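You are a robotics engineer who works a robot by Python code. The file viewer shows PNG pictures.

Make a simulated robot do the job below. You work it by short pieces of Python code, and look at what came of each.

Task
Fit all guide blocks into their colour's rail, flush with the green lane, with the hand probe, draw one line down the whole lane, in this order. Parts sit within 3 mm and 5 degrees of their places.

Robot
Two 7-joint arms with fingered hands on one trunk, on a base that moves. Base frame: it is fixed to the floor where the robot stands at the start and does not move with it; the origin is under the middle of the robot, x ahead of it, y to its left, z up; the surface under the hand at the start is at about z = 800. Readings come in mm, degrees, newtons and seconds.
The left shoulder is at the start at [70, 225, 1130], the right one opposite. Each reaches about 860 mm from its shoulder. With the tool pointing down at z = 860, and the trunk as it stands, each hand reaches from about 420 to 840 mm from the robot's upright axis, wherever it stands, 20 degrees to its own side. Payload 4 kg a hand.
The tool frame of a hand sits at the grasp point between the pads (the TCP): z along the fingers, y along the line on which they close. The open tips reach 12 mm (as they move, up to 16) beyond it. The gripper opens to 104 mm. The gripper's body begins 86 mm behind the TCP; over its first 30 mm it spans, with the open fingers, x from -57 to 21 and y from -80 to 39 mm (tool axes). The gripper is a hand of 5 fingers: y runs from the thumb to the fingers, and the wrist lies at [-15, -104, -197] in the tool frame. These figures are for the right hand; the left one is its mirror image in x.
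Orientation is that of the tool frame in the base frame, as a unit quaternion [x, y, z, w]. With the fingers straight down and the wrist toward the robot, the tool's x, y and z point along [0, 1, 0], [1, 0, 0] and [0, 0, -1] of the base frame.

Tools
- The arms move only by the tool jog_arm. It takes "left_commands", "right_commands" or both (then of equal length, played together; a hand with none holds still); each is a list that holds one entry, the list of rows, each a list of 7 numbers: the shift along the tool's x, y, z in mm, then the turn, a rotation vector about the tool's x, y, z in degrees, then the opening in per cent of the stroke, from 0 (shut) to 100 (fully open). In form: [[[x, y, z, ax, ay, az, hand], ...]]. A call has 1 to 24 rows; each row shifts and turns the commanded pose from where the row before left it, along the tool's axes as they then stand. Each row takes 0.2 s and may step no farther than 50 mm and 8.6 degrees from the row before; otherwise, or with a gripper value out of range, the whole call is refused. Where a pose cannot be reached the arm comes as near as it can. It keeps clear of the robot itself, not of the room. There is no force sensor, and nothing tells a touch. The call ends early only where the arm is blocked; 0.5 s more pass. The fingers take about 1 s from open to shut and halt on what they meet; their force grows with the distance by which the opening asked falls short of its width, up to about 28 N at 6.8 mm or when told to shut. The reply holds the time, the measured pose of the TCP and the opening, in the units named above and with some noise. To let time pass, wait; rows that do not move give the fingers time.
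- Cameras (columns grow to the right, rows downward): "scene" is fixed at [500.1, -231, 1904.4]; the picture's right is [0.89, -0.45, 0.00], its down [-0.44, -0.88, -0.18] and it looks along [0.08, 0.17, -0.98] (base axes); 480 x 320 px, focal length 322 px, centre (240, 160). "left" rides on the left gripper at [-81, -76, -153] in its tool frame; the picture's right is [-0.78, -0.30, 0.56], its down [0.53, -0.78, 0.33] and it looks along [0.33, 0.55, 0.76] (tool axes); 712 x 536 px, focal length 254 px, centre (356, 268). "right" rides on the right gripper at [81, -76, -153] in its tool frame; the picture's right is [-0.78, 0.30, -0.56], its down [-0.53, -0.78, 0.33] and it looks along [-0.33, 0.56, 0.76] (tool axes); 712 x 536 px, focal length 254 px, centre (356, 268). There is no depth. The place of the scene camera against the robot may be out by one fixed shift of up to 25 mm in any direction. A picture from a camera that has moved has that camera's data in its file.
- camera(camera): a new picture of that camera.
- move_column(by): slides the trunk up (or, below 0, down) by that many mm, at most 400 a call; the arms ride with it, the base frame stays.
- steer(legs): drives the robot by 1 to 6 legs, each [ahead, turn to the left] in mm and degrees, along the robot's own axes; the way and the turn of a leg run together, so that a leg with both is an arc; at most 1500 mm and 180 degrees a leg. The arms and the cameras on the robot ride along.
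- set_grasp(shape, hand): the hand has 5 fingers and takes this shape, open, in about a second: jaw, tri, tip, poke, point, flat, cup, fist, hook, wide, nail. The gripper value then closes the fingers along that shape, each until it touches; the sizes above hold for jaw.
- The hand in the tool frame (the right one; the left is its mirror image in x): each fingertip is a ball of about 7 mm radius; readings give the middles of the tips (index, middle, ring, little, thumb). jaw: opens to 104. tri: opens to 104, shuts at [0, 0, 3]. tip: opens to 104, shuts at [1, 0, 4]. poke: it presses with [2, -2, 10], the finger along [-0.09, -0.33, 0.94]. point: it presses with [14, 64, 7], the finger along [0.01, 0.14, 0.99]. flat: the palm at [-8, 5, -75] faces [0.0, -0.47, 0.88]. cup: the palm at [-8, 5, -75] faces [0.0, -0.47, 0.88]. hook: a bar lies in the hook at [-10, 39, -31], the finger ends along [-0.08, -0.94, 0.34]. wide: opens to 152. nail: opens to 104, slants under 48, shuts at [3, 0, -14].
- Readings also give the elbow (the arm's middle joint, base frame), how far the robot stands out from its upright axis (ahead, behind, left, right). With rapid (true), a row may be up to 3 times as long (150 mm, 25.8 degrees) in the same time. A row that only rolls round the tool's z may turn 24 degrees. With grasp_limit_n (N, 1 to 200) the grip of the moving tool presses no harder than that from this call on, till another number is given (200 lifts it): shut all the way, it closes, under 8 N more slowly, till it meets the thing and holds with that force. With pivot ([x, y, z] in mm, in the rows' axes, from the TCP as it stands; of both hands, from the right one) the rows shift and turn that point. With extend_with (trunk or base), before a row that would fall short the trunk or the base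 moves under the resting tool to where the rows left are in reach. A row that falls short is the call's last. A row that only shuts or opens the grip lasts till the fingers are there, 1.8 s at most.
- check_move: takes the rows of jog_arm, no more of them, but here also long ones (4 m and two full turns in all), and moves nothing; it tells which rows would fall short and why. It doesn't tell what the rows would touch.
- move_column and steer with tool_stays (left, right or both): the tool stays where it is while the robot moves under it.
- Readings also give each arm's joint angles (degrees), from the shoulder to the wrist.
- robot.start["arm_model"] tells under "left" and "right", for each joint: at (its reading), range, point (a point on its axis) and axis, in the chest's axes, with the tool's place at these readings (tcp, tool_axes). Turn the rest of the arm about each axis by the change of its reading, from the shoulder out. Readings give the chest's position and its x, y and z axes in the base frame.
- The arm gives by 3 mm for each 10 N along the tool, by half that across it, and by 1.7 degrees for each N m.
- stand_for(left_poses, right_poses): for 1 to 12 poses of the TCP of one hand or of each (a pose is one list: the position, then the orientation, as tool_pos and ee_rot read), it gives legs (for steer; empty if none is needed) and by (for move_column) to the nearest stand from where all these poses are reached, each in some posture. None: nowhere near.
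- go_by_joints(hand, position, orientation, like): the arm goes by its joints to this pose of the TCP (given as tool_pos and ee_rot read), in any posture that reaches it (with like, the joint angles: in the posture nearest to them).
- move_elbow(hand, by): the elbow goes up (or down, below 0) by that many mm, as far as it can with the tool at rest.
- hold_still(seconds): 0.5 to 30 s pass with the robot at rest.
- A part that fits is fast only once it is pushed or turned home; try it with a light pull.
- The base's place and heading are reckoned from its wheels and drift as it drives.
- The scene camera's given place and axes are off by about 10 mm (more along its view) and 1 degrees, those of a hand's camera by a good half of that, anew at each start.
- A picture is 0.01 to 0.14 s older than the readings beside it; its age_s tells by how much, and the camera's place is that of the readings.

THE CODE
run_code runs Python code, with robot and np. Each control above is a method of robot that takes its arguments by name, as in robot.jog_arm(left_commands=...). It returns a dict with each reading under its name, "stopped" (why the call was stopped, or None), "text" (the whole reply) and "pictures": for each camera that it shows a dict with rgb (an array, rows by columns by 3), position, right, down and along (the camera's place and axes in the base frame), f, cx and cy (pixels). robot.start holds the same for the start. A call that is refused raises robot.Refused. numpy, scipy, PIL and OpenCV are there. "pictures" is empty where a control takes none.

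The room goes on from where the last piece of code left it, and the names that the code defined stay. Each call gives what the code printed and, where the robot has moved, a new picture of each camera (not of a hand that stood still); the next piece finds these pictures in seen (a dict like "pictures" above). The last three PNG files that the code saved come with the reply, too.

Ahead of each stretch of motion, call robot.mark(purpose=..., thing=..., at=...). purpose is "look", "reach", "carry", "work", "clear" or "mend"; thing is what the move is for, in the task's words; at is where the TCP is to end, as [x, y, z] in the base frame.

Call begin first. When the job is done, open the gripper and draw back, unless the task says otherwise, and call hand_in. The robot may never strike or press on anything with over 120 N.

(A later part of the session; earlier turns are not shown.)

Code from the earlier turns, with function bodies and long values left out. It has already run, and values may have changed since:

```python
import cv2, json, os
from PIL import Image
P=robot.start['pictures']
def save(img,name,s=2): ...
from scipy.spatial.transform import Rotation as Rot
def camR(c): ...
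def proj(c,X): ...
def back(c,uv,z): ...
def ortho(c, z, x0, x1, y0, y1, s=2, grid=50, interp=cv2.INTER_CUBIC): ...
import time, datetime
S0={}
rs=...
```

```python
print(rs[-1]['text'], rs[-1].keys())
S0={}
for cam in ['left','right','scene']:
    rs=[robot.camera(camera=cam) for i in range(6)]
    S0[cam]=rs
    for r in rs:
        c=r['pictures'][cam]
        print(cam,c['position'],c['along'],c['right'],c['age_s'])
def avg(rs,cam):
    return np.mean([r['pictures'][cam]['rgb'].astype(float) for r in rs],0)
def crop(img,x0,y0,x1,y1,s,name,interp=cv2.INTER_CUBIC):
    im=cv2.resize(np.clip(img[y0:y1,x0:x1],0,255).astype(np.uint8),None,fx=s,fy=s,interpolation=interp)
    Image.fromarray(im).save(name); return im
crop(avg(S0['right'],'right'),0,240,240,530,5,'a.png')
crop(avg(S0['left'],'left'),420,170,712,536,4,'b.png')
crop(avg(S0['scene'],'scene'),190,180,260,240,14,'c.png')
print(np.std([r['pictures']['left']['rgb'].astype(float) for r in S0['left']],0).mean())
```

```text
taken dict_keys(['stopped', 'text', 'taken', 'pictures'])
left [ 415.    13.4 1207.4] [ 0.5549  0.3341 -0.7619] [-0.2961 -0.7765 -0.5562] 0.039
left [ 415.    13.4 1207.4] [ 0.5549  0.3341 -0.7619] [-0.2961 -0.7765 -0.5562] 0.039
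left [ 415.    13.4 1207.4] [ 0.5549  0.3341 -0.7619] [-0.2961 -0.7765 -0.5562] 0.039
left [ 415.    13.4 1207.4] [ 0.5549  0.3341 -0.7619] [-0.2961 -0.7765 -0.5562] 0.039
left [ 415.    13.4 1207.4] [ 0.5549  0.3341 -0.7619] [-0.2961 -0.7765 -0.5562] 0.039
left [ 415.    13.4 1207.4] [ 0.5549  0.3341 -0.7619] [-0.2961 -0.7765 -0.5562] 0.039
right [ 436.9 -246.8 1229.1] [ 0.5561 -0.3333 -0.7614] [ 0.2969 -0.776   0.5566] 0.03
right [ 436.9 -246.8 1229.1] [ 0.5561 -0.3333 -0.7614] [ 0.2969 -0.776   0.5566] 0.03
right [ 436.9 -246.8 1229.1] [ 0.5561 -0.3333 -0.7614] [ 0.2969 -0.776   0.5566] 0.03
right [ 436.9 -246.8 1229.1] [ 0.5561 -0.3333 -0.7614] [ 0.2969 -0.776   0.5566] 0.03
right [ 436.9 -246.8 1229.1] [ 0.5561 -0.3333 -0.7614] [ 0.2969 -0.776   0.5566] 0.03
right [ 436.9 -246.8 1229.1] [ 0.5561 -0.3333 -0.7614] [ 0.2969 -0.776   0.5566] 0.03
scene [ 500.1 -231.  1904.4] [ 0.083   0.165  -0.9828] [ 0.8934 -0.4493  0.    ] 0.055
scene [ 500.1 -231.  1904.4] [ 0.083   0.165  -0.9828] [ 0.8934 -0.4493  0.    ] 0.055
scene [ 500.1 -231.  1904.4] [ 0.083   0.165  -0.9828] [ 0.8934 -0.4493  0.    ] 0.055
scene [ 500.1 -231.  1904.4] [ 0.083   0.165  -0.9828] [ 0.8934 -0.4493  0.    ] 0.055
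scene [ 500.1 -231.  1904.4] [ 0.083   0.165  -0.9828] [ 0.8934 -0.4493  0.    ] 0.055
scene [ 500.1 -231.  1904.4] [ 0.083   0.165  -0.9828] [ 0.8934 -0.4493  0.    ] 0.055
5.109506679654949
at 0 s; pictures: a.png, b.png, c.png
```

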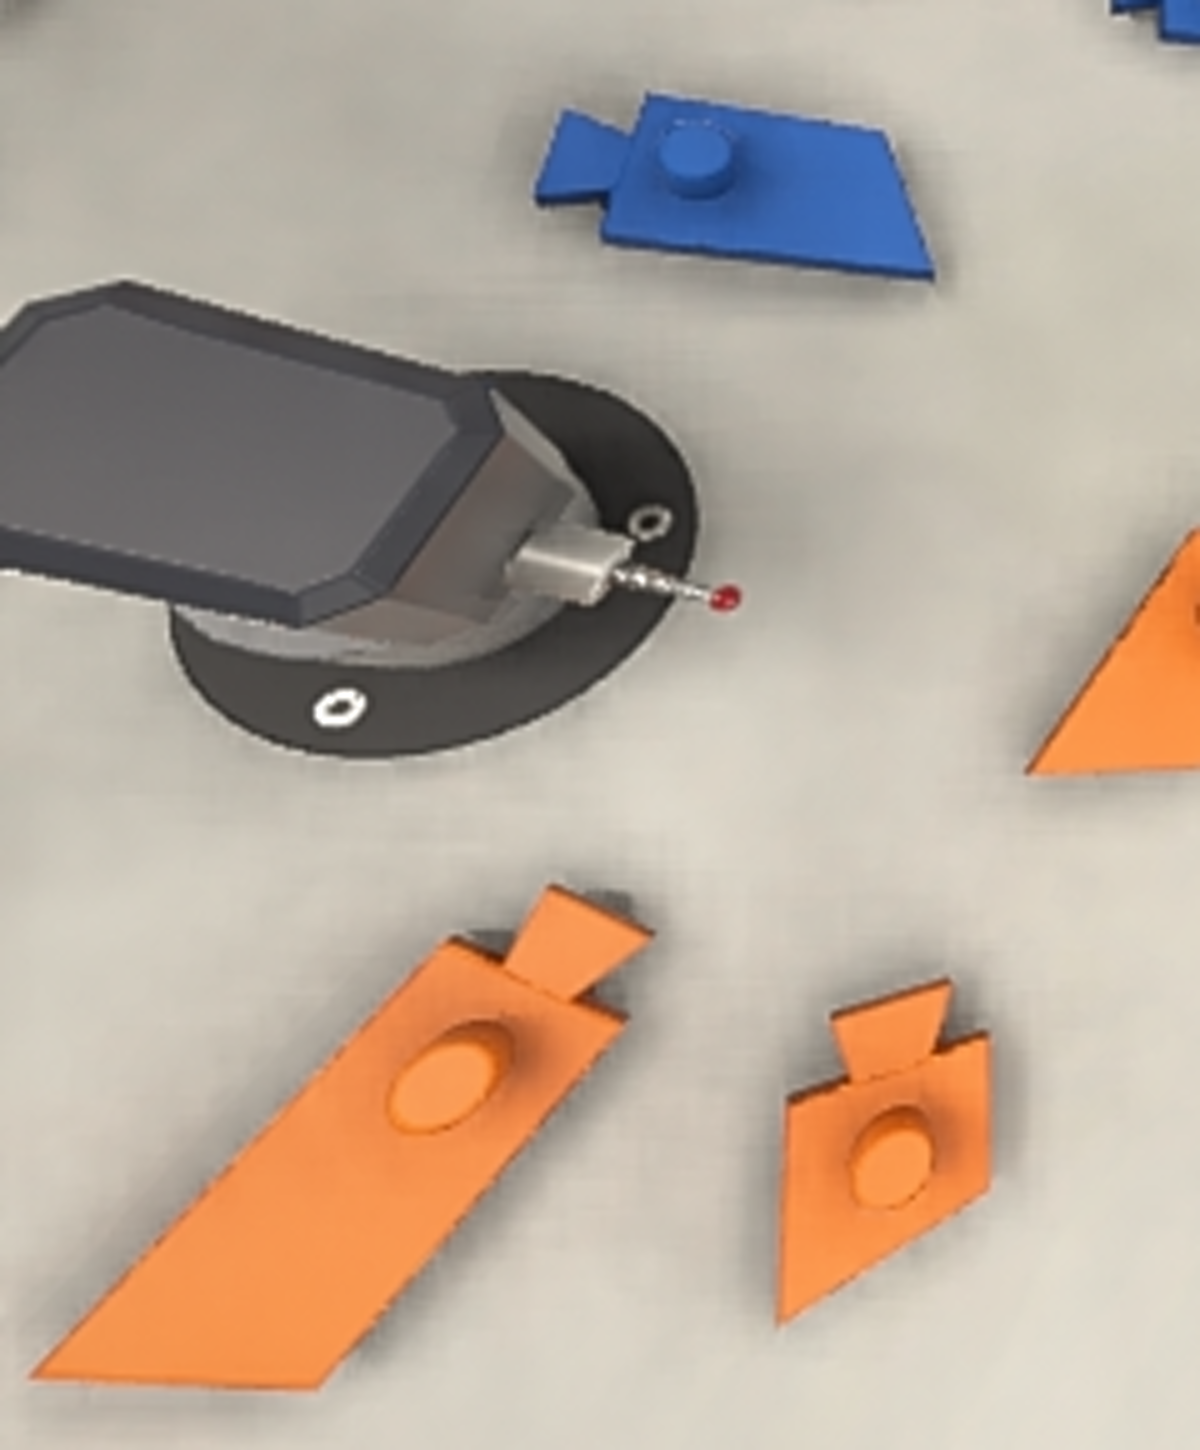

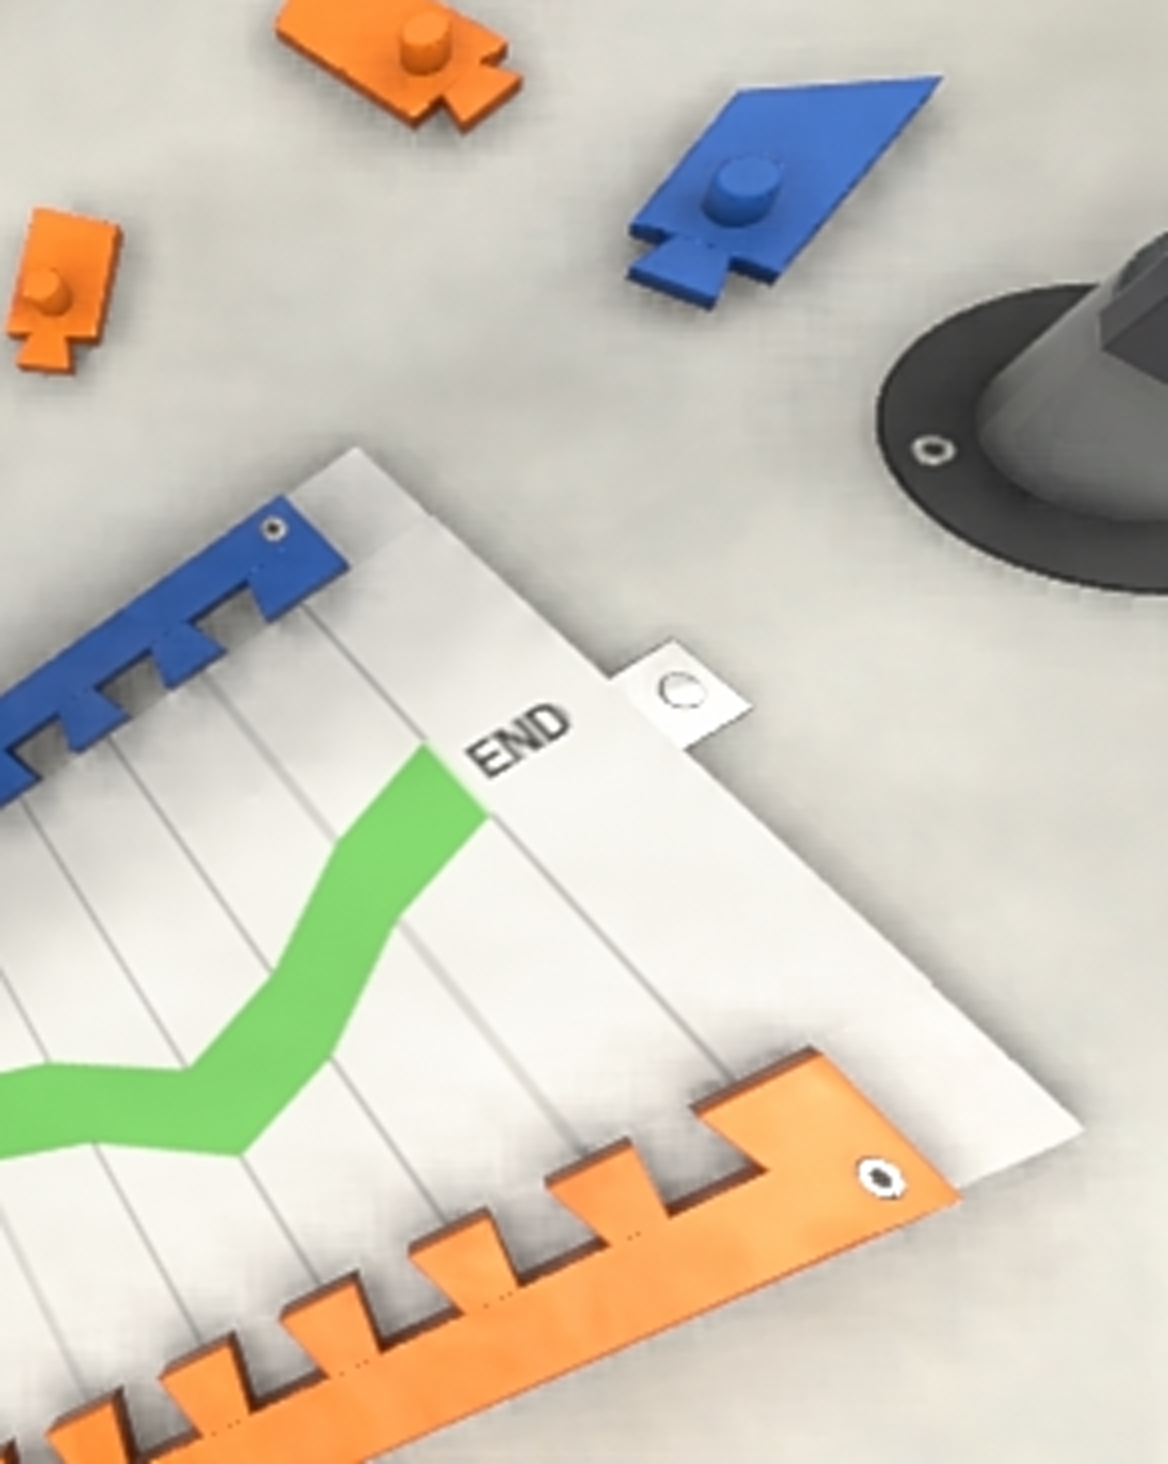

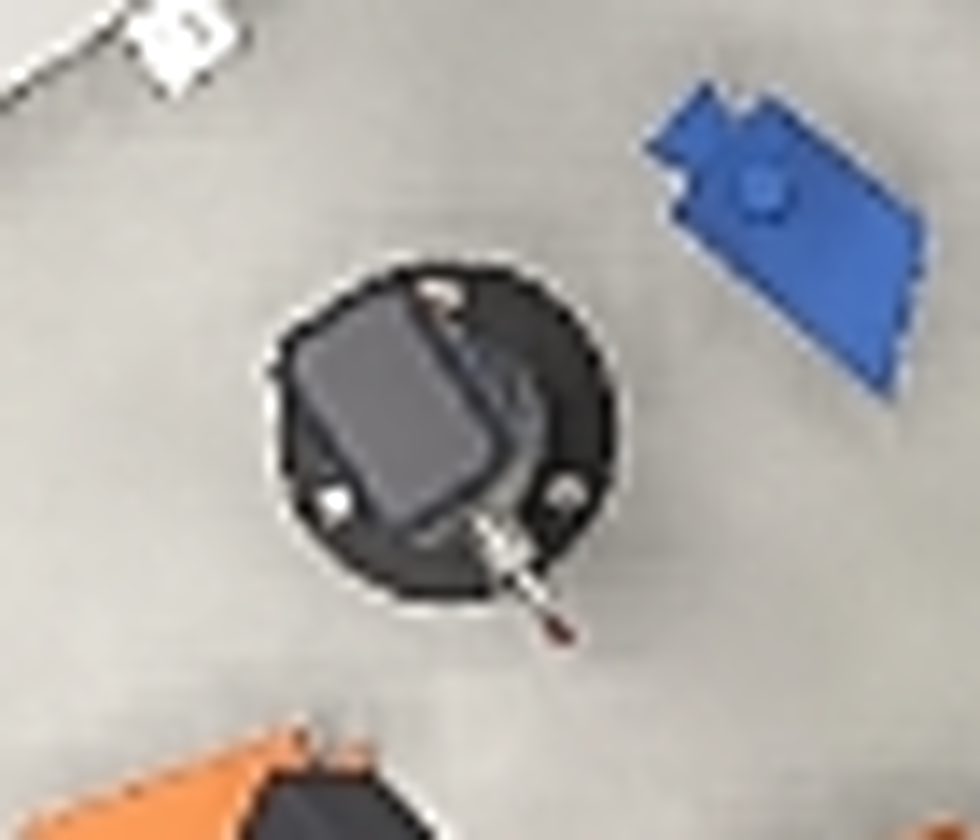

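```python
from scipy.optimize import least_squares
def o2w(p): return np.array([950-p[1]/1.6,500-p[0]/1.6,808.])
sc={'B1':[(175,348),(82,428),(130,475)],'B2':[(342,415),(330,493),(400,492)],'B3':[(472,485),(597,455),(625,515)],
'B4':[(900,97),(1043,155),(1018,218)],'B5':[(1305,87),(1224,142),(1252,198)],'B6':[(1297,420),(1262,250),(1325,280)],
'B7':[(1125,455),(1172,390),(1227,428)],'B9':[(1012,650),(1092,583),(1146,625)],'O1':[(347,650),(243,580),(192,628)],
'O2':[(614,255),(553,303),(598,360)],'O3':[(772,242),(668,103),(728,90)],'O4':[(738,503),(788,393),(827,445)],
'O5':[(1022,515),(970,383),(1030,345)],'O6':[(1083,310),(1168,258),(1205,312)],'O8':[None,(1141,993),(1204,988)],'O7':[None,(1288,785),None],'O9':[None,(1311,955),None]}
rr={'B4':[None,(1013,182),(992,245)],'B5':[None,(1200,160),(1227,225)],'B6':[None,(1238,280),(1302,306)],'B7':[None,(1145,419),(1204,458)],'B9':[None,(1067,616),(1123,662)],
'O3':[None,(623,124),(685,108)],'O4':[None,(750,420),(793,472)],'O5':[None,(941,410),(1000,372)],'O6':[None,(1140,285),(1182,338)],
'B8':[(1280,543),(1390,552),(1380,614)],'O7':[(1312,690),(1270,824),(1335,798)],'O8':[(1167,908),(1118,1042),(1181,1035)],'O9':[(1270,908),(1294,999),(1337,953)]}
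ll={'B3':[None,(564,466),(598,532)],'B4':[None,(1024,156),(1000,215)],'B5':[None,(1208,140),(1240,198)],'B6':[None,(1255,254),(1319,281)],'B7':[None,(1165,396),(1222,432)],'B9':[None,(1089,594),(1141,638)],
'O2':[None,(524,308),(572,367)],'O3':[None,(640,103),(703,89)],'O4':[None,(767,403),(805,455)],'O5':[None,(961,388),(1017,350)],'O6':[None,(1155,259),(1198,313)],'O1':[None,None,(143,650)]}
obs=[]
for cam,d in (('scene',sc),('right',rr),('left',ll)):
    for b,ps in d.items():
        for i,p in enumerate(ps):
            if p is not None: obs.append((cam,(b,i),proj(P[cam],o2w(p)),o2w(p)))
keys=sorted(set(o[1] for o in obs))
def corr(c,d):
    R=camR(c); R2=R@Rot.from_rotvec(np.radians(d[3:6])).as_matrix()
    o=dict(c); o['position']=c['position']+R@d[:3]; o['right'],o['down'],o['along']=R2.T
    return o
cams=['scene','right','left']
sig={'scene':np.array([12,12,15,1,1,1.]),'right':np.array([4,4,4,.5,.5,.5]),'left':np.array([4,4,4,.5,.5,.5])}
x0=np.concatenate([np.zeros(18),[808]]+[np.mean([o[3][:2] for o in obs if o[1]==k],0) for k in keys])
def res(x):
    C={c:corr(P[c],x[6*i:6*i+6]) for i,c in enumerate(cams)}
    r=[(proj(C[o[0]],np.r_[x[19+2*keys.index(o[1]):21+2*keys.index(o[1])],x[18]])-o[2])/0.7 for o in obs]
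    r+=[x[6*i:6*i+6]/sig[c] for i,c in enumerate(cams)]+[[(x[18]-808)/10]]
    return np.concatenate(r)
s=least_squares(res,x0,loss='soft_l1')
print(s.x[:18].reshape(3,6).round(2),s.x[18],np.sqrt(np.mean(s.fun**2)))
C0={c:corr(P[c],s.x[6*i:6*i+6]) for i,c in enumerate(cams)}
mount0={c:s.x[6*i:6*i+6].copy() for i,c in enumerate(cams)}
ztop0=s.x[18]
pt={k:s.x[19+2*i:21+2*i] for i,k in enumerate(keys)}
B0={}
for b in sorted(set(k[0] for k in keys)):
    D,a,c=pt[(b,0)],pt[(b,1)],pt[(b,2)]
    u=(a+c)/2-D; u/=np.linalg.norm(u); v=np.array([-u[1],u[0]])
    if (a-D)@v<0: a,c=c,a
    o=D+15*u
    B0[b]=np.array([o[0],o[1],np.degrees(np.arctan2(u[1],u[0])),(a-o)@u,(c-o)@u])
    print(b,B0[b].round(1),round((a-c)@v,1))
Image.fromarray(ortho(C0['left'],ztop0,250,570,-80,480,3.2)).save('a.png')
Image.fromarray(ortho(C0['scene'],ztop0,250,570,-80,480,3.2)).save('b.png')
```

```text
[[-3.46  0.6  -9.76  0.18 -0.93 -0.13]
 [ 1.09 -3.75  2.9   0.1   0.56 -0.21]
 [ 1.98  5.25 -0.61  0.5   0.23  0.16]] 822.5900333874 0.5186306498902599
B1 [698.6 409.3 146.1  66.6  59.2] 41.3
B2 [ 655.3  292.  -163.4   41.2   29.4] 42.3
B3 [626.4 199.9 -90.1  60.9  80.5] 39.2
B4 [ 859.4  -64.  -124.3   78.    87.6] 38.7
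B5 [ 863.  -293.   139.8   59.3   43.2] 37.3
B6 [ 683.8 -298.5    1.6   88.8   71.2] 38.2
B7 [ 654.5 -205.1  -58.4   30.5   48.1] 37.2
B8 [ 606.8 -315.8 -110.7   49.3   56.8] 37.4
B9 [ 531.1 -136.4  -67.1   48.7   67.9] 36.8
O1 [528.2 307.4  70.6  81.7  61. ] 38.5
O2 [756.1 132.8 154.2  46.6  27.1] 41.0
O3 [791.2  34.7  27.6  91.1  81.8] 37.4
O4 [627.5  39.  -39.6  57.8  49.9] 38.9
O5 [ 624.  -126.4    8.    70.5   88.7] 37.9
O6 [ 740.1 -180.4  -76.    42.4   59.1] 37.8
O7 [ 508.2 -319.9  175.4   49.    67.8] 38.1
O8 [ 376.6 -231.6  172.4   59.6   68.6] 37.1
O9 [ 379.  -304.  -146.2   30.1   38.6] 37.0
at 0 s; pictures: a.png, b.png
```

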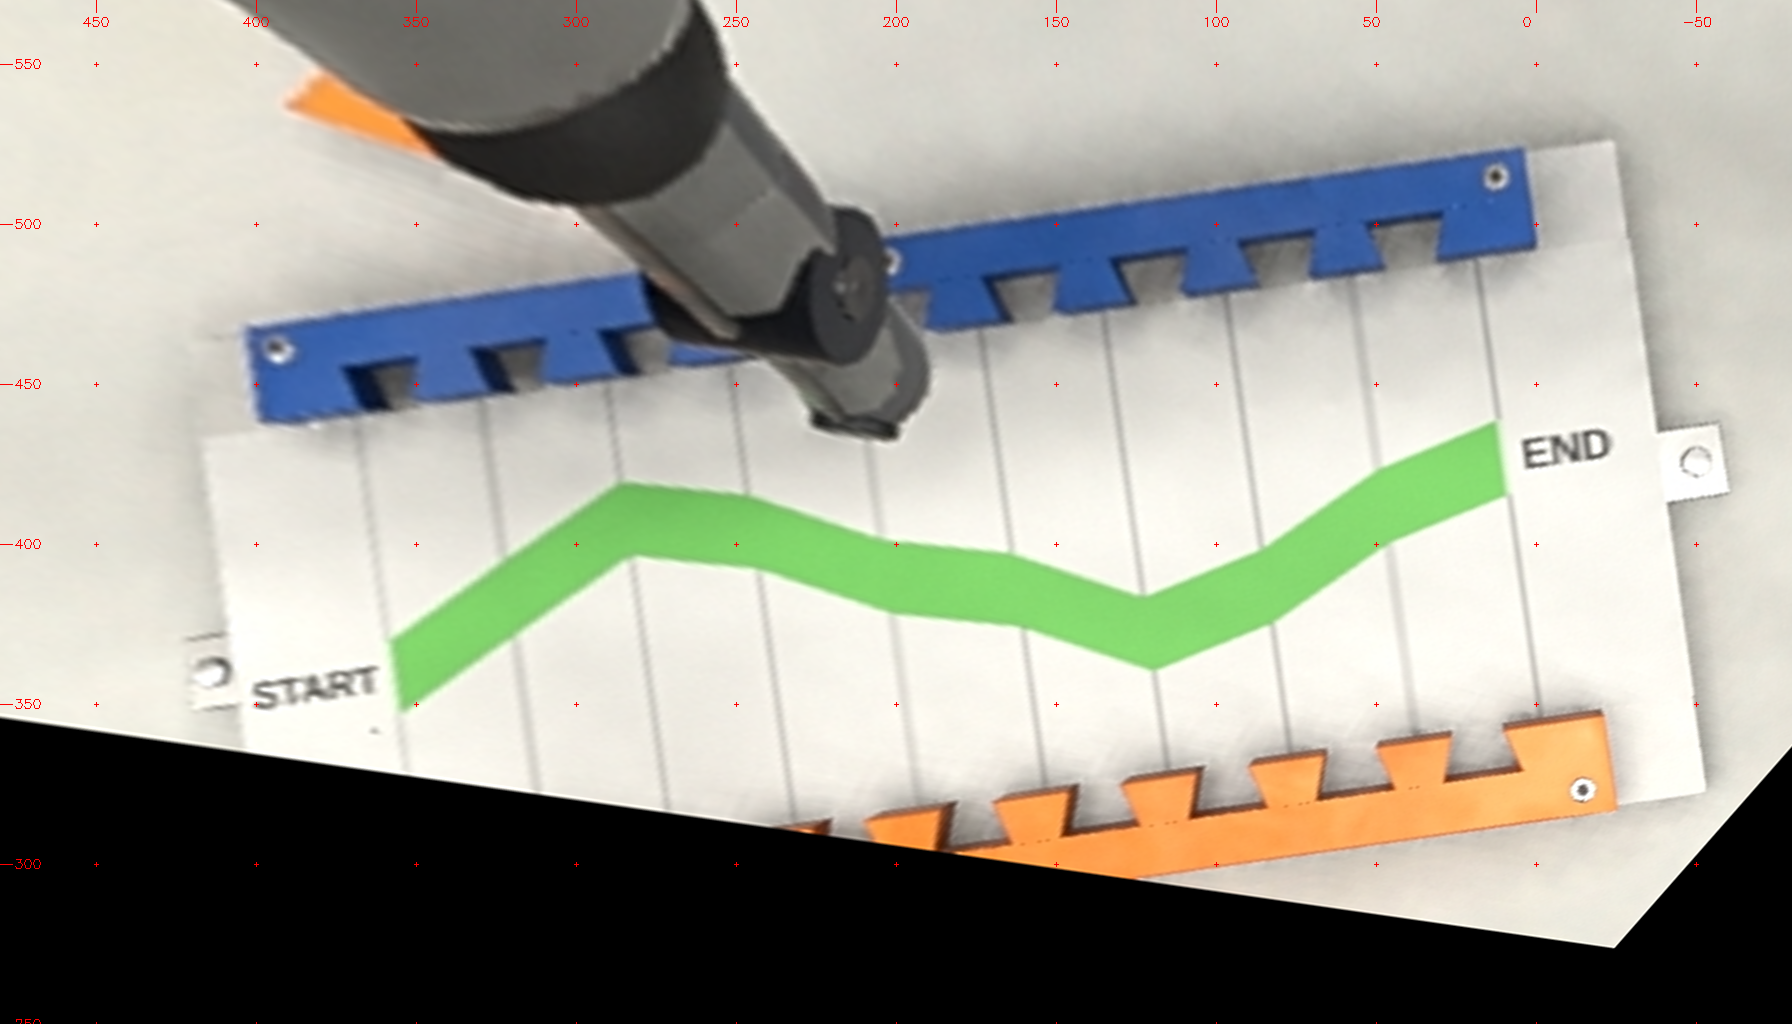

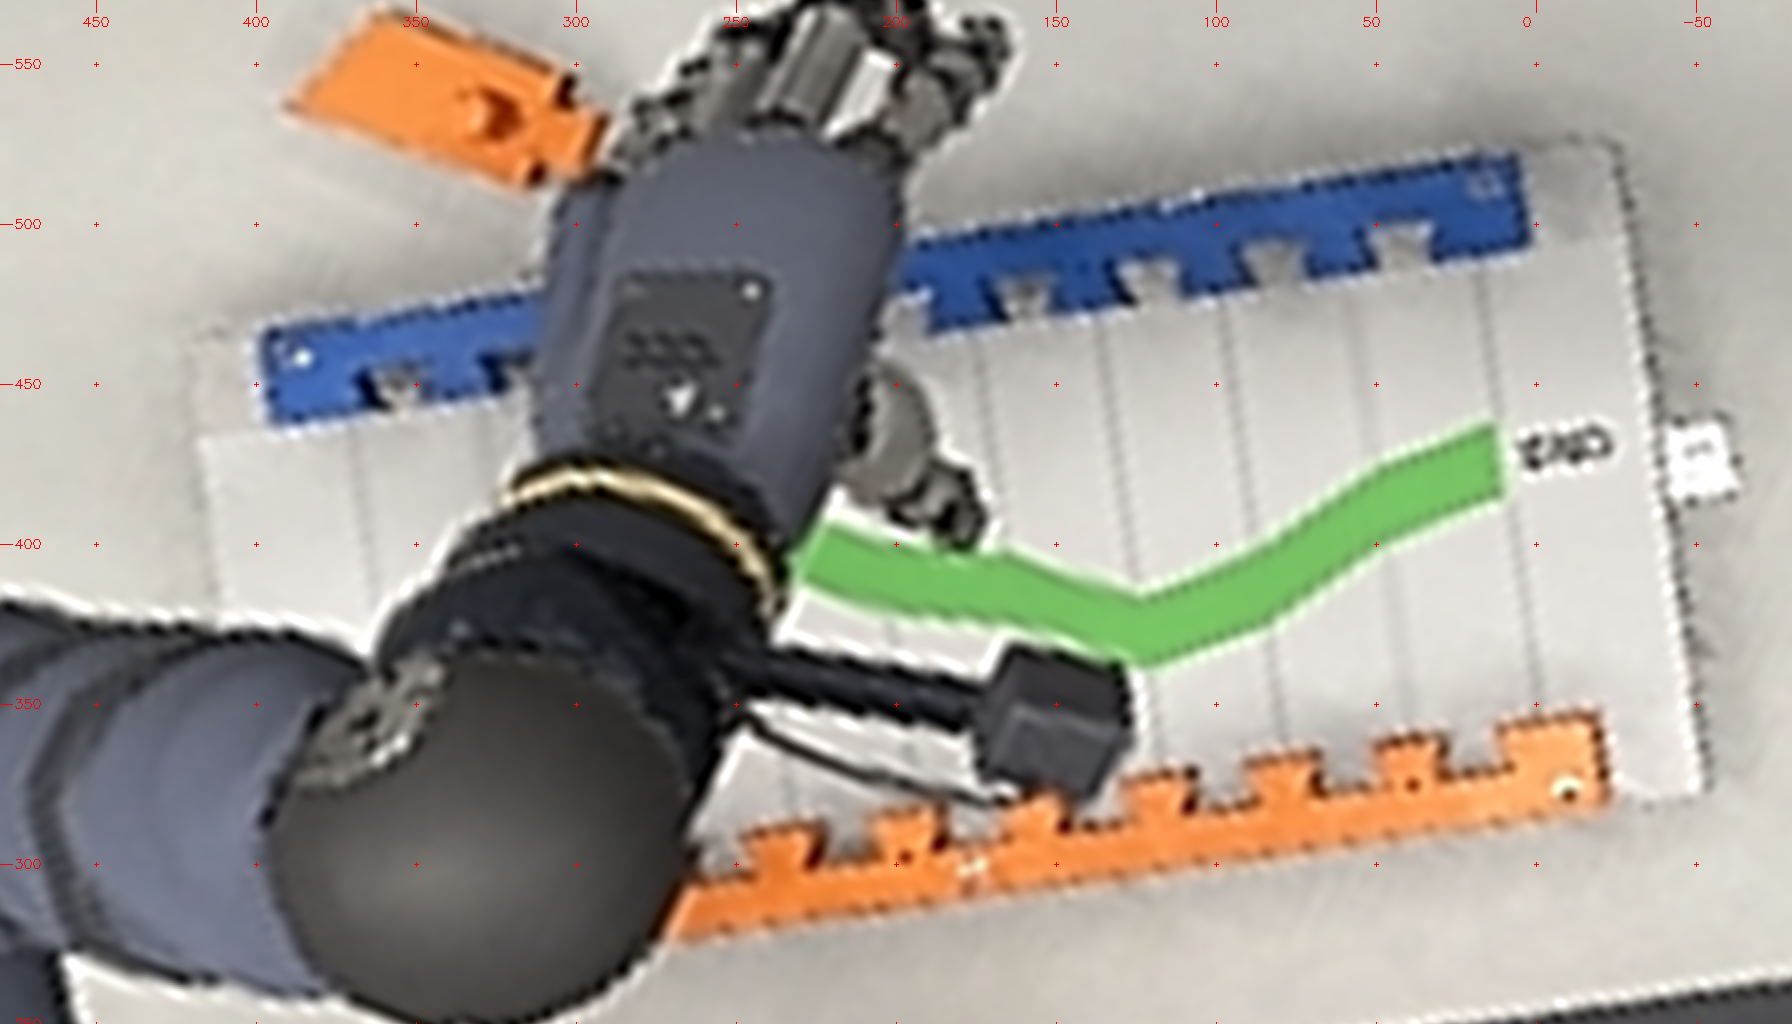

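```python
AM=robot.start['arm_model']
def rotm(a,t):
    return Rot.from_rotvec(np.asarray(a)*t).as_matrix()
ZM={}
for h in ('left','right'):
    m=AM[h]; at=np.radians(m['at']); ax=np.array(m['axis']); ax/=np.linalg.norm(ax,axis=1)[:,None]; pts=np.array(m['point'],float)
    tcp=np.array(m['tcp']); TA=np.array(m['tool_axes']).T
    for i in range(7):
        R=rotm(ax[i],-at[i]); p=pts[i].copy()
        for j in range(i+1,7):
            ax[j]=R@ax[j]; pts[j]=p+R@(pts[j]-p)
        tcp=p+R@(tcp-p); TA=R@TA
    ZM[h]=dict(ax=ax,pts=pts,tcp=tcp,TA=TA,rng=np.array(m['range']))
    print(h);print(ax.round(3));print(pts.round(1));print(tcp.round(1),TA.round(3))
def fk(h,q):
    z=ZM[h]; R=np.eye(3); t=np.zeros(3); ps=[]
    for i in range(7):
        ps.append(R@z['pts'][i]+t)
        Ri=rotm(z['ax'][i],np.radians(q[i])); t=t+R@(z['pts'][i]-Ri@z['pts'][i]); R=R@Ri
    return R@z['tcp']+t,R@z['TA'],np.array(ps)
print(fk('right',AM['right']['at'])[:2])
r=robot.check_move(left_commands=[[[100,-170,220,0,0,0,50]]]); print(r)
r=robot.check_move(left_commands=[[[-70,-130,220,0,0,0,50]]]); print(r)
print(robot.stand_for(right_poses=[[850,-280,835,.7071,.7071,0,0]]))
print(robot.stand_for(left_poses=[[320,335,835,.7071,.7071,0,0],[360,20,835,.7071,.7071,0,0]]))
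```

```text
left
[[ 0. -1.  0.]
 [ 1.  0.  0.]
 [-0.  0.  1.]
 [ 0. -1.  0.]
 [-0.  0.  1.]
 [ 0. -1.  0.]
 [-0.  0.  1.]]
[[ 6.980e+01  1.551e+02  1.000e-01]
 [ 6.980e+01  2.251e+02  1.000e-01]
 [ 6.980e+01  2.250e+02 -9.890e+01]
 [ 8.980e+01  2.250e+02 -3.299e+02]
 [ 6.980e+01  2.251e+02 -4.291e+02]
 [ 6.990e+01  2.250e+02 -6.399e+02]
 [ 6.990e+01  2.251e+02 -6.948e+02]]
[  34.6  210.  -860.2] [[-0.     0.799 -0.601]
 [ 1.    -0.    -0.   ]
 [-0.    -0.601 -0.799]]
right
[[ 0. -1.  0.]
 [-1. -0. -0.]
 [ 0. -0. -1.]
 [ 0. -1.  0.]
 [ 0. -0. -1.]
 [-0. -1.  0.]
 [ 0. -0. -1.]]
[[ 6.980e+01 -1.549e+02  1.000e-01]
 [ 6.980e+01 -2.249e+02  1.000e-01]
 [ 6.990e+01 -2.249e+02 -9.890e+01]
 [ 8.990e+01 -2.249e+02 -3.299e+02]
 [ 6.990e+01 -2.250e+02 -4.290e+02]
 [ 6.980e+01 -2.250e+02 -6.398e+02]
 [ 6.990e+01 -2.250e+02 -6.949e+02]]
[  34.6 -210.  -860.2] [[ 0.     0.799 -0.602]
 [ 1.    -0.    -0.   ]
 [-0.    -0.602 -0.799]]
(array([ 514.2, -328.1,  -53.8]), array([[-1.3e-03,  1.0e+00, -3.0e-04],
       [ 1.0e+00,  1.3e-03,  1.0e-04],
       [ 1.0e-04, -3.0e-04, -1.0e+00]]))
{'stopped': None, 'text': 'left hand would fall short: row 1 (row 1: joint 4 at its end (1 is at the shoulder); short by 138.0 mm and 0.0 degrees; the last pose is in reach with the trunk moved by 100.0 mm; with extend_with the robot looks for a place from which the rows are in reach)\nleft fingertips at the last pose, as now bent (base frame): [[380.0, 189.0, 831.0], [381.0, 206.0, 830.0], [382.0, 223.0, 834.0], [379.0, 238.0, 853.0], [263.0, 195.0, 832.0]]', 'left hand would fall short': 'row 1 (row 1: joint 4 at its end (1 is at the shoulder); short by 138.0 mm and 0.0 degrees; the last pose is in reach with the trunk moved by 100.0 mm; with extend_with the robot looks for a place from which the rows are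 in reach)', 'left fingertips at the last pose, as now bent (base frame)': [[380.0, 189.0, 831.0], [381.0, 206.0, 830.0], [382.0, 223.0, 834.0], [379.0, 238.0, 853.0], [263.0, 195.0, 832.0]], 'pictures': {}}
{'stopped': None, 'text': 'every row is in reach\nleft fingertips at the last pose, as now bent (base frame): [[420.0, 19.0, 831.0], [421.0, 36.0, 830.0], [422.0, 53.0, 834.0], [419.0, 68.0, 853.0], [303.0, 25.0, 832.0]]', 'every row is in reach': '', 'left fingertips at the last pose, as now bent (base frame)': [[420.0, 19.0, 831.0], [421.0, 36.0, 830.0], [422.0, 53.0, 834.0], [419.0, 68.0, 853.0], [303.0, 25.0, 832.0]], 'pictures': {}}
{'stopped': None, 'text': 'legs: [[225.0, 0.0]]\nby: 0.0', 'legs': [[225.0, 0.0]], 'by': 0.0, 'pictures': {}}
{'stopped': None, 'text': 'legs: []\nby: 100.0', 'legs': [], 'by': 100.0, 'pictures': {}}
at 0 s; pictures: scene
```

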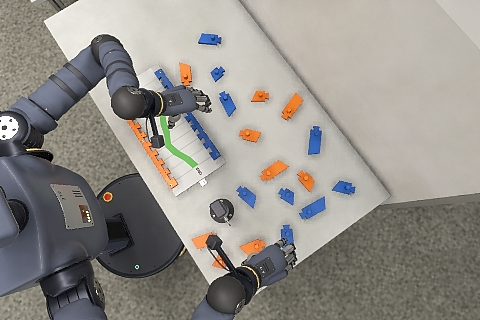

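```python
from scipy.ndimage import map_coordinates
def Rz(d):
    a=np.radians(d); return np.array([[np.cos(a),-np.sin(a),0],[np.sin(a),np.cos(a),0],[0,0,1.]])
def rv(v): return cv2.Rodrigues(np.radians(np.asarray(v,float)))[0]
NK=20; KC=np.stack([np.cos(np.arange(NK)*2*np.pi/NK),np.sin(np.arange(NK)*2*np.pi/NK)],1)
def block_prisms(sh,L):
    W,T,nk,ew,dp,ku,kr,kh=sh
    poly=np.array([[0,-W/2],[L[1],-W/2],[L[0],W/2],[0,W/2],[0,nk/2],[-dp,ew/2],[-dp,-ew/2],[0,-nk/2]])
    return [(poly,0,T),(KC*kr+[ku,0],T,T+kh)]
def rail_prisms(rl):
    pitch,hs,T,nk,ew,dp,RW,HL=rl
    p=[[hs,-HL],[hs+RW,-HL],[hs+RW,HL],[hs,HL]]
    for k in range(9):
        y=(4-k)*pitch; p+=[[hs,y+nk/2],[hs+dp,y+ew/2],[hs+dp,y-ew/2],[hs,y-nk/2]]
    return [(np.array(p),0,T)]
def lane_prisms(ln,pitch):
    ys=(4.5-np.arange(10))*pitch
    a=np.stack([ln[:10]-ln[10]/2,ys],1); b=np.stack([ln[:10]+ln[10]/2,ys],1)[::-1]
    return [(np.vstack([a,b]),0,0)]
def verts(prs):
    return np.vstack([np.c_[np.vstack([p,p]),np.r_[np.full(len(p),z0),np.full(len(p),z1)]] for p,z0,z1 in prs])
class Obj:
    def __init__(s,name,col,deps,fn): s.name,s.col,s.deps,s.fn=name,col,deps,fn   # fn(V)->(prisms,R,t)
def o_block(b,key=None):
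    key=key or 'p_'+b
    return Obj(b,b[0],[key,'L_'+b,'blk','zt'],lambda V:(block_prisms(V['blk'],V['L_'+b]),Rz(V[key][2]),np.r_[V[key][:2],V['zt'][0]]))
def o_rail(c):
    return Obj('rail'+c,c,['brd','rail'],lambda V:(rail_prisms(V['rail']),Rz(V['brd'][2]+(0 if c=='B' else 180)),V['brd'][[0,1,3]]))
o_lane=Obj('lane','G',['brd','rail','lane'],lambda V:(lane_prisms(V['lane'],V['rail'][0]),Rz(V['brd'][2]),V['brd'][[0,1,3]]))
def pj(cam,X):
    R,p,f,cx,cy=cam; q=(X-p)@R; z=np.maximum(q[...,2],1.)
    return np.stack([cx+f*q[...,0]/z,cy+f*q[...,1]/z],-1)
SS=3
def render(cam,objs,V,shape):
    # id map: 0 none; obj*1000+face id ; painter's order by top height
    H,W=shape; idm=np.zeros((H*SS,W*SS),np.int32); items=[]
    for oi,o in enumerate(objs):
        prs,R,t=o.fn(V)
        for pi,(poly,z0,z1) in enumerate(prs):
            items.append(((R@np.r_[poly.mean(0),z1]+t)[2],oi,pi,poly,z0,z1,R,t))
    for _,oi,pi,poly,z0,z1,R,t in sorted(items,key=lambda a:a[0]):
        n=len(poly); lo=np.c_[poly,np.full(n,z0)]@R.T+t; hi=np.c_[poly,np.full(n,z1)]@R.T+t
        if ((hi-cam[1])@cam[0][:,2]).min()<15: continue
        a=np.round((pj(cam,lo)*SS-.5)*16).astype(np.int32); b=np.round((pj(cam,hi)*SS-.5)*16).astype(np.int32)
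        base=(oi+1)*100+pi*10
        if z1>z0:
            for i in range(n):
                j=(i+1)%n; cv2.fillPoly(idm,[np.array([a[i],a[j],b[j],b[i]])],base+1,shift=4)
        cv2.fillPoly(idm,[b],base+2,shift=4)
    return idm
def look(idm,uv):
    c=np.clip((uv[...,0]*SS).astype(int),0,idm.shape[1]-1); r=np.clip((uv[...,1]*SS).astype(int),0,idm.shape[0]-1)
    return idm[r,c]
def samp(img,uv,order=1):
    return np.stack([map_coordinates(img[...,k],[uv[...,1]-.5,uv[...,0]-.5],order=order,mode='nearest') for k in range(3)],-1)
def iscol(px,col):
    r,g,b=px[...,0],px[...,1],px[...,2]
    if col=='B': return (b>1.35*r+6)&(b>1.15*g)&((b>1.7*r)|(b-r>60))
    if col=='O': return (r>1.7*b+8)&(r>1.2*g)
    if col=='G': return (g>1.2*r)&(g>1.25*b)
def neutral(px,lo=70):
    return (px.max(-1)-px.min(-1)<0.24*px.max(-1)+6)&(px.mean(-1)>lo)
CH={'B':np.array([.7,.3,0]),'O':np.array([0,.3,.7]),'G':np.array([.4,0,.6])}
CI={'B':np.array([0,.4,.6]),'O':np.array([.6,.4,0])}
def measure(cam,img,o,oi,objs,V,idm,rng=3.,step=2.,mask=None,inner=True):
    prs,R,t=o.fn(V); X=verts(prs)@R.T+t
    if ((X-cam[1])@cam[0][:,2]).min()<15: return None
    U=pj(cam,X); cl=(cam[1]-t)@R; E=[]; off=0
    for pi,(poly,z0,z1) in enumerate(prs):
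        n=len(poly); d=np.roll(poly,-1,0)-poly; nr=np.stack([d[:,1],-d[:,0]],1)
        ff=((cl[:2]-poly)*nr).sum(1)>0
        for i in range(n):
            j=(i+1)%n
            if ff[i] and z1>z0:
                E.append((off+i,off+j,0,pi))
                if inner and pi==0: E.append((off+n+i,off+n+j,1,pi))
            else: E.append((off+n+i,off+n+j,0,pi))
            if z1>z0 and ff[i]!=ff[j]: E.append((off+j,off+n+j,0,pi) if ff[i] else (off+n+j,off+j,0,pi))
        off+=2*n
    I=[];J=[];Tt=[];K=[];PI=[];N=[]
    for i,j,k,pi in E:
        d=U[j]-U[i]; l=np.linalg.norm(d)
        if l>3000 or l<.5: continue
        if pi==1 and l<4: ts=np.array([.5])
        else:
            if l<3.5: continue
            m=max(1,int((l-2.6)/step)); ts=(1.3+(np.arange(m)+.5)*(l-2.6)/m)/l
        zi=(X[i]-cam[1])@cam[0][:,2]; zj=(X[j]-cam[1])@cam[0][:,2]
        ts=ts*zi/(ts*zi+(1-ts)*zj)
        for tt in ts: I.append(i);J.append(j);Tt.append(tt);K.append(k);PI.append(pi);N.append([-d[1]/l,d[0]/l])
    if not I: return None
    I,J,Tt,K,PI,N=map(np.array,(I,J,Tt,K,PI,N))
    uv=pj(cam,X[I]*(1-Tt[:,None])+X[J]*Tt[:,None]); H,W=img.shape[:2]
    ok=(uv[:,0]>5)&(uv[:,0]<W-5)&(uv[:,1]>5)&(uv[:,1]<H-5)
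    ins=look(idm,uv-1.2*N); o1=look(idm,uv+1.0*N); o2=look(idm,uv+2.4*N)
    me=(oi+1)*100+PI*10
    green=np.array([False]+[q.col=='G' for q in objs])
    free=lambda a:(a==0)|(green[a//100]&(o.col!='G'))
    ok&=np.where(K==0,(ins//100==oi+1)&free(o1)&free(o2),(ins==me+2)&(o1==me+1)&(o2==me+1))
    if mask is not None: ok&=~mask[np.clip(uv[:,1].astype(int),0,H-1),np.clip(uv[:,0].astype(int),0,W-1)]
    I,J,Tt,K,N,uv=I[ok],J[ok],Tt[ok],K[ok],N[ok],uv[ok]
    if len(I)==0: return None
    ds=np.arange(-rng-2.25,rng+2.26,.25); tg=np.stack([N[:,1],-N[:,0]],1)
    pp=uv[:,None]+ds[None,:,None]*N[:,None]
    px=(samp(img,pp)+samp(img,pp+.6*tg[:,None])+samp(img,pp-.6*tg[:,None]))/3
    sg=np.where(K[:,None]==0,px@CH[o.col],-(px@CI.get(o.col,CH['G'])))
    g=np.zeros_like(sg); g[:,3:-3]=sg[:,6:]-sg[:,:-6]
    ci=iscol(px,o.col); co=neutral(px)|(iscol(px,'G')&(o.col!='G'))
    val=np.zeros_like(ci); val[:,8:-8]=ci[:,:-16]&np.where(K[:,None]==0,co[:,16:],ci[:,16:])
    gg=np.where(val,g,0); k=gg.argmax(1); ar=np.arange(len(k)); gm=gg[ar,k]
    good=(gm>np.where(K==0,22,14))&(g[ar,k]>=g[ar,np.maximum(k-1,0)])&(g[ar,k]>=g[ar,np.minimum(k+1,len(ds)-1)])
    kk=np.clip(k[:,None]+np.arange(-5,6),0,len(ds)-1); w=np.maximum(g[ar[:,None],kk]-.4*gm[:,None],0)+1e-9
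    dd=(w*ds[kk]).sum(1)/w.sum(1)
    if good.sum()<3: return None
    return dict(I=I[good],J=J[good],T=Tt[good],K=K[good],N=N[good],M=(uv+dd[:,None]*N)[good])
def resid(cam,o,V,m):
    prs,R,t=o.fn(V); X=verts(prs)@R.T+t
    return ((pj(cam,X[m['I']]*(1-m['T'][:,None])+X[m['J']]*m['T'][:,None])-m['M'])*m['N']).sum(1)
class View:
    def __init__(s,name,camname,pic,img,objs,stand=None):
        s.name,s.cn,s.pic,s.img,s.objs,s.stand=name,camname,pic,img,objs,stand; s.mask=None; s.meas={}
        U,_,Vt=np.linalg.svd(camR(pic)); s.R=U@Vt; s.p=np.array(pic['position'],float)
        s.deps=['m_'+camname]+(['v_'+name] if camname!='scene' else [])+([stand] if stand else [])
    def cam(s,V):
        d=V['m_'+s.cn]; R=s.R@rv(d[3:]); p=s.p+s.R@d[:3]
        if s.cn!='scene':
            e=V['v_'+s.name]; piv=s.p+s.R@TCPC[s.cn]; Q=rv(e[3:]); R=Q@R; p=piv+Q@(p-piv)+e[:3]
        if s.stand:
            e=V[s.stand]; Q=Rz(e[2]); R=Q@R; p=Q@p+[e[0],e[1],0]
        return (R,p,s.pic['f'],s.pic['cx'],s.pic['cy'])
TCPC={h:(np.array(robot.start[h+'_tool_pos'])-P[h]['position'])@camR(P[h]) for h in ('left','right')}
def remeasure(views,V,rng,**k):
    for v in views:
        cam=v.cam(V); idm=render(cam,v.objs,V,v.img.shape[:2]); v.meas={}
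        for oi,o in enumerate(v.objs):
            m=measure(cam,v.img,o,oi,v.objs,V,idm,rng,mask=v.mask,**k)
            if m is not None: v.meas[oi]=m
def solve(views,V,PR,free,its=3,c=.5,sig=.6):
    free=[k for k in free]; idx={}; n=0
    for k in free: idx[k]=n; n+=len(V[k])
    for it in range(its):
        Hh=np.zeros((n,n)); g=np.zeros(n); allr=[]
        for v in views:
            cam=v.cam(V); cams={}
            for k in v.deps:
                if k in idx:
                    for a in range(len(V[k])):
                        V[k][a]+=1e-3; cams[idx[k]+a]=v.cam(V); V[k][a]-=1e-3
            for oi,m in v.meas.items():
                o=v.objs[oi]; prs,R,t=o.fn(V); X=verts(prs)@R.T+t; X=X[m['I']]*(1-m['T'][:,None])+X[m['J']]*m['T'][:,None]
                r=((pj(cam,X)-m['M'])*m['N']).sum(1); allr.append(r); cols=[];Jc=[]
                for ii,c2 in cams.items(): cols.append(ii); Jc.append((((pj(c2,X)-m['M'])*m['N']).sum(1)-r)/1e-3)
                for k in o.deps:
                    if k in idx:
                        for a in range(len(V[k])):
                            V[k][a]+=1e-3; Jc.append((resid(cam,o,V,m)-r)/1e-3); V[k][a]-=1e-3; cols.append(idx[k]+a)
                if not cols: continue
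                Jm=np.zeros((len(r),n)); np.add.at(Jm.T,cols,np.array(Jc)); cols=np.unique(cols); Jm=Jm[:,cols]
                w=1/(1+(r/c)**2)/sig**2*np.where(m['K']==0,1,.5)*(.5 if v.cn=='scene' else 1)
                Hh[np.ix_(cols,cols)]+=Jm.T@(Jm*w[:,None]); g[cols]+=Jm.T@(w*r)
        for k in free:
            mu,sd=PR.get(k,(V[k],np.full(len(V[k]),20.))); i=idx[k]+np.arange(len(V[k]))
            Hh[i,i]+=1/np.asarray(sd)**2; g[i]+=(V[k]-mu)/np.asarray(sd)**2
        d=-np.linalg.solve(Hh,g)
        for k in free: V[k]+=d[idx[k]:idx[k]+len(V[k])]
    sd=np.sqrt(np.diag(np.linalg.inv(Hh))); r=np.concatenate(allr)
    return {k:sd[idx[k]:idx[k]+len(V[k])] for k in free},len(r),1.48*np.median(abs(r))
def overlay(v,V,name,s=2.4,box=None,pts=True):
    H,W=v.img.shape[:2]; x0,y0,x1,y1=[int(a) for a in (box or (0,0,W,H))]; x0=max(x0,0);y0=max(y0,0);x1=min(x1,W);y1=min(y1,H)
    im=cv2.resize(np.clip(v.img[y0:y1,x0:x1],0,255).astype(np.uint8),None,fx=s,fy=s,interpolation=cv2.INTER_CUBIC); cam=v.cam(V)
    for oi,o in enumerate(v.objs):
        prs,R,t=o.fn(V)
        for poly,z0,z1 in prs:
            X=np.c_[poly,np.full(len(poly),z1)]@R.T+t
            if ((X-cam[1])@cam[0][:,2]).min()<15: continue
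            cv2.polylines(im,[np.round(((pj(cam,X)-[x0,y0])*s-.5)*16).astype(np.int32)],True,(255,255,0) if o.col=='B' else (0,90,0),1,cv2.LINE_AA,4)
        if pts and oi in v.meas:
            m=v.meas[oi]; r=resid(cam,o,V,m)
            for q,e in zip(m['M'],r): cv2.circle(im,tuple(np.round((q-[x0,y0])*s-.5).astype(int).tolist()),1,(0,255,255) if abs(e)<.6 else (255,0,0),-1)
    if name: Image.fromarray(im).save(name)
    return im
SLOT={'B9':0,'B7':1,'B2':2,'B5':3,'B1':4,'B6':5,'B4':6,'B3':7,'B8':8,'O7':0,'O5':1,'O3':2,'O1':3,'O4':4,'O2':5,'O9':6,'O6':7,'O8':8}
V={};PR={}
for c in cams: V['m_'+c]=mount0[c].copy(); PR['m_'+c]=(np.zeros(6),sig[c])
for b in B0: V['p_'+b]=B0[b][:3].copy(); V['L_'+b]=B0[b][3:].copy()
V['zt']=np.array([ztop0-10]); PR['zt']=(np.array([800.]),[15.])
V['blk']=np.array([38,10,14,22,15,18,8,18.])
V['brd']=np.array([395,184.5,7.9,ztop0-6]); V['rail']=np.array([39.7,75.5,10,17,24,15,30,200.])
V['lane']=np.r_[75.5-np.array([88,69,49,59,79,89,108,98,79,69.])*0+0,22.]
bl=np.array([69,49,30,40,59,69,89,79,59,49.]); V['lane'][:10]=75.5-bl-11
VN=(np.zeros(6),np.array([.4,.4,.4,.08,.08,.08]))
static=[o_block(b) for b in B0]+[o_rail('B'),o_rail('O'),o_lane]
VS=[]
for c in cams:
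    V['v_s'+c]=np.zeros(6); PR['v_s'+c]=VN
    VS.append(View('s'+c,c,P[c],avg(S0[c],c),static))
remeasure(VS,V,3)
for v in VS: overlay(v,V,'ov_'+v.cn+'.png',2.4 if v.cn!='scene' else 4)
```

```text
at 0 s; pictures: ov_scene.png, ov_right.png, ov_left.png
```

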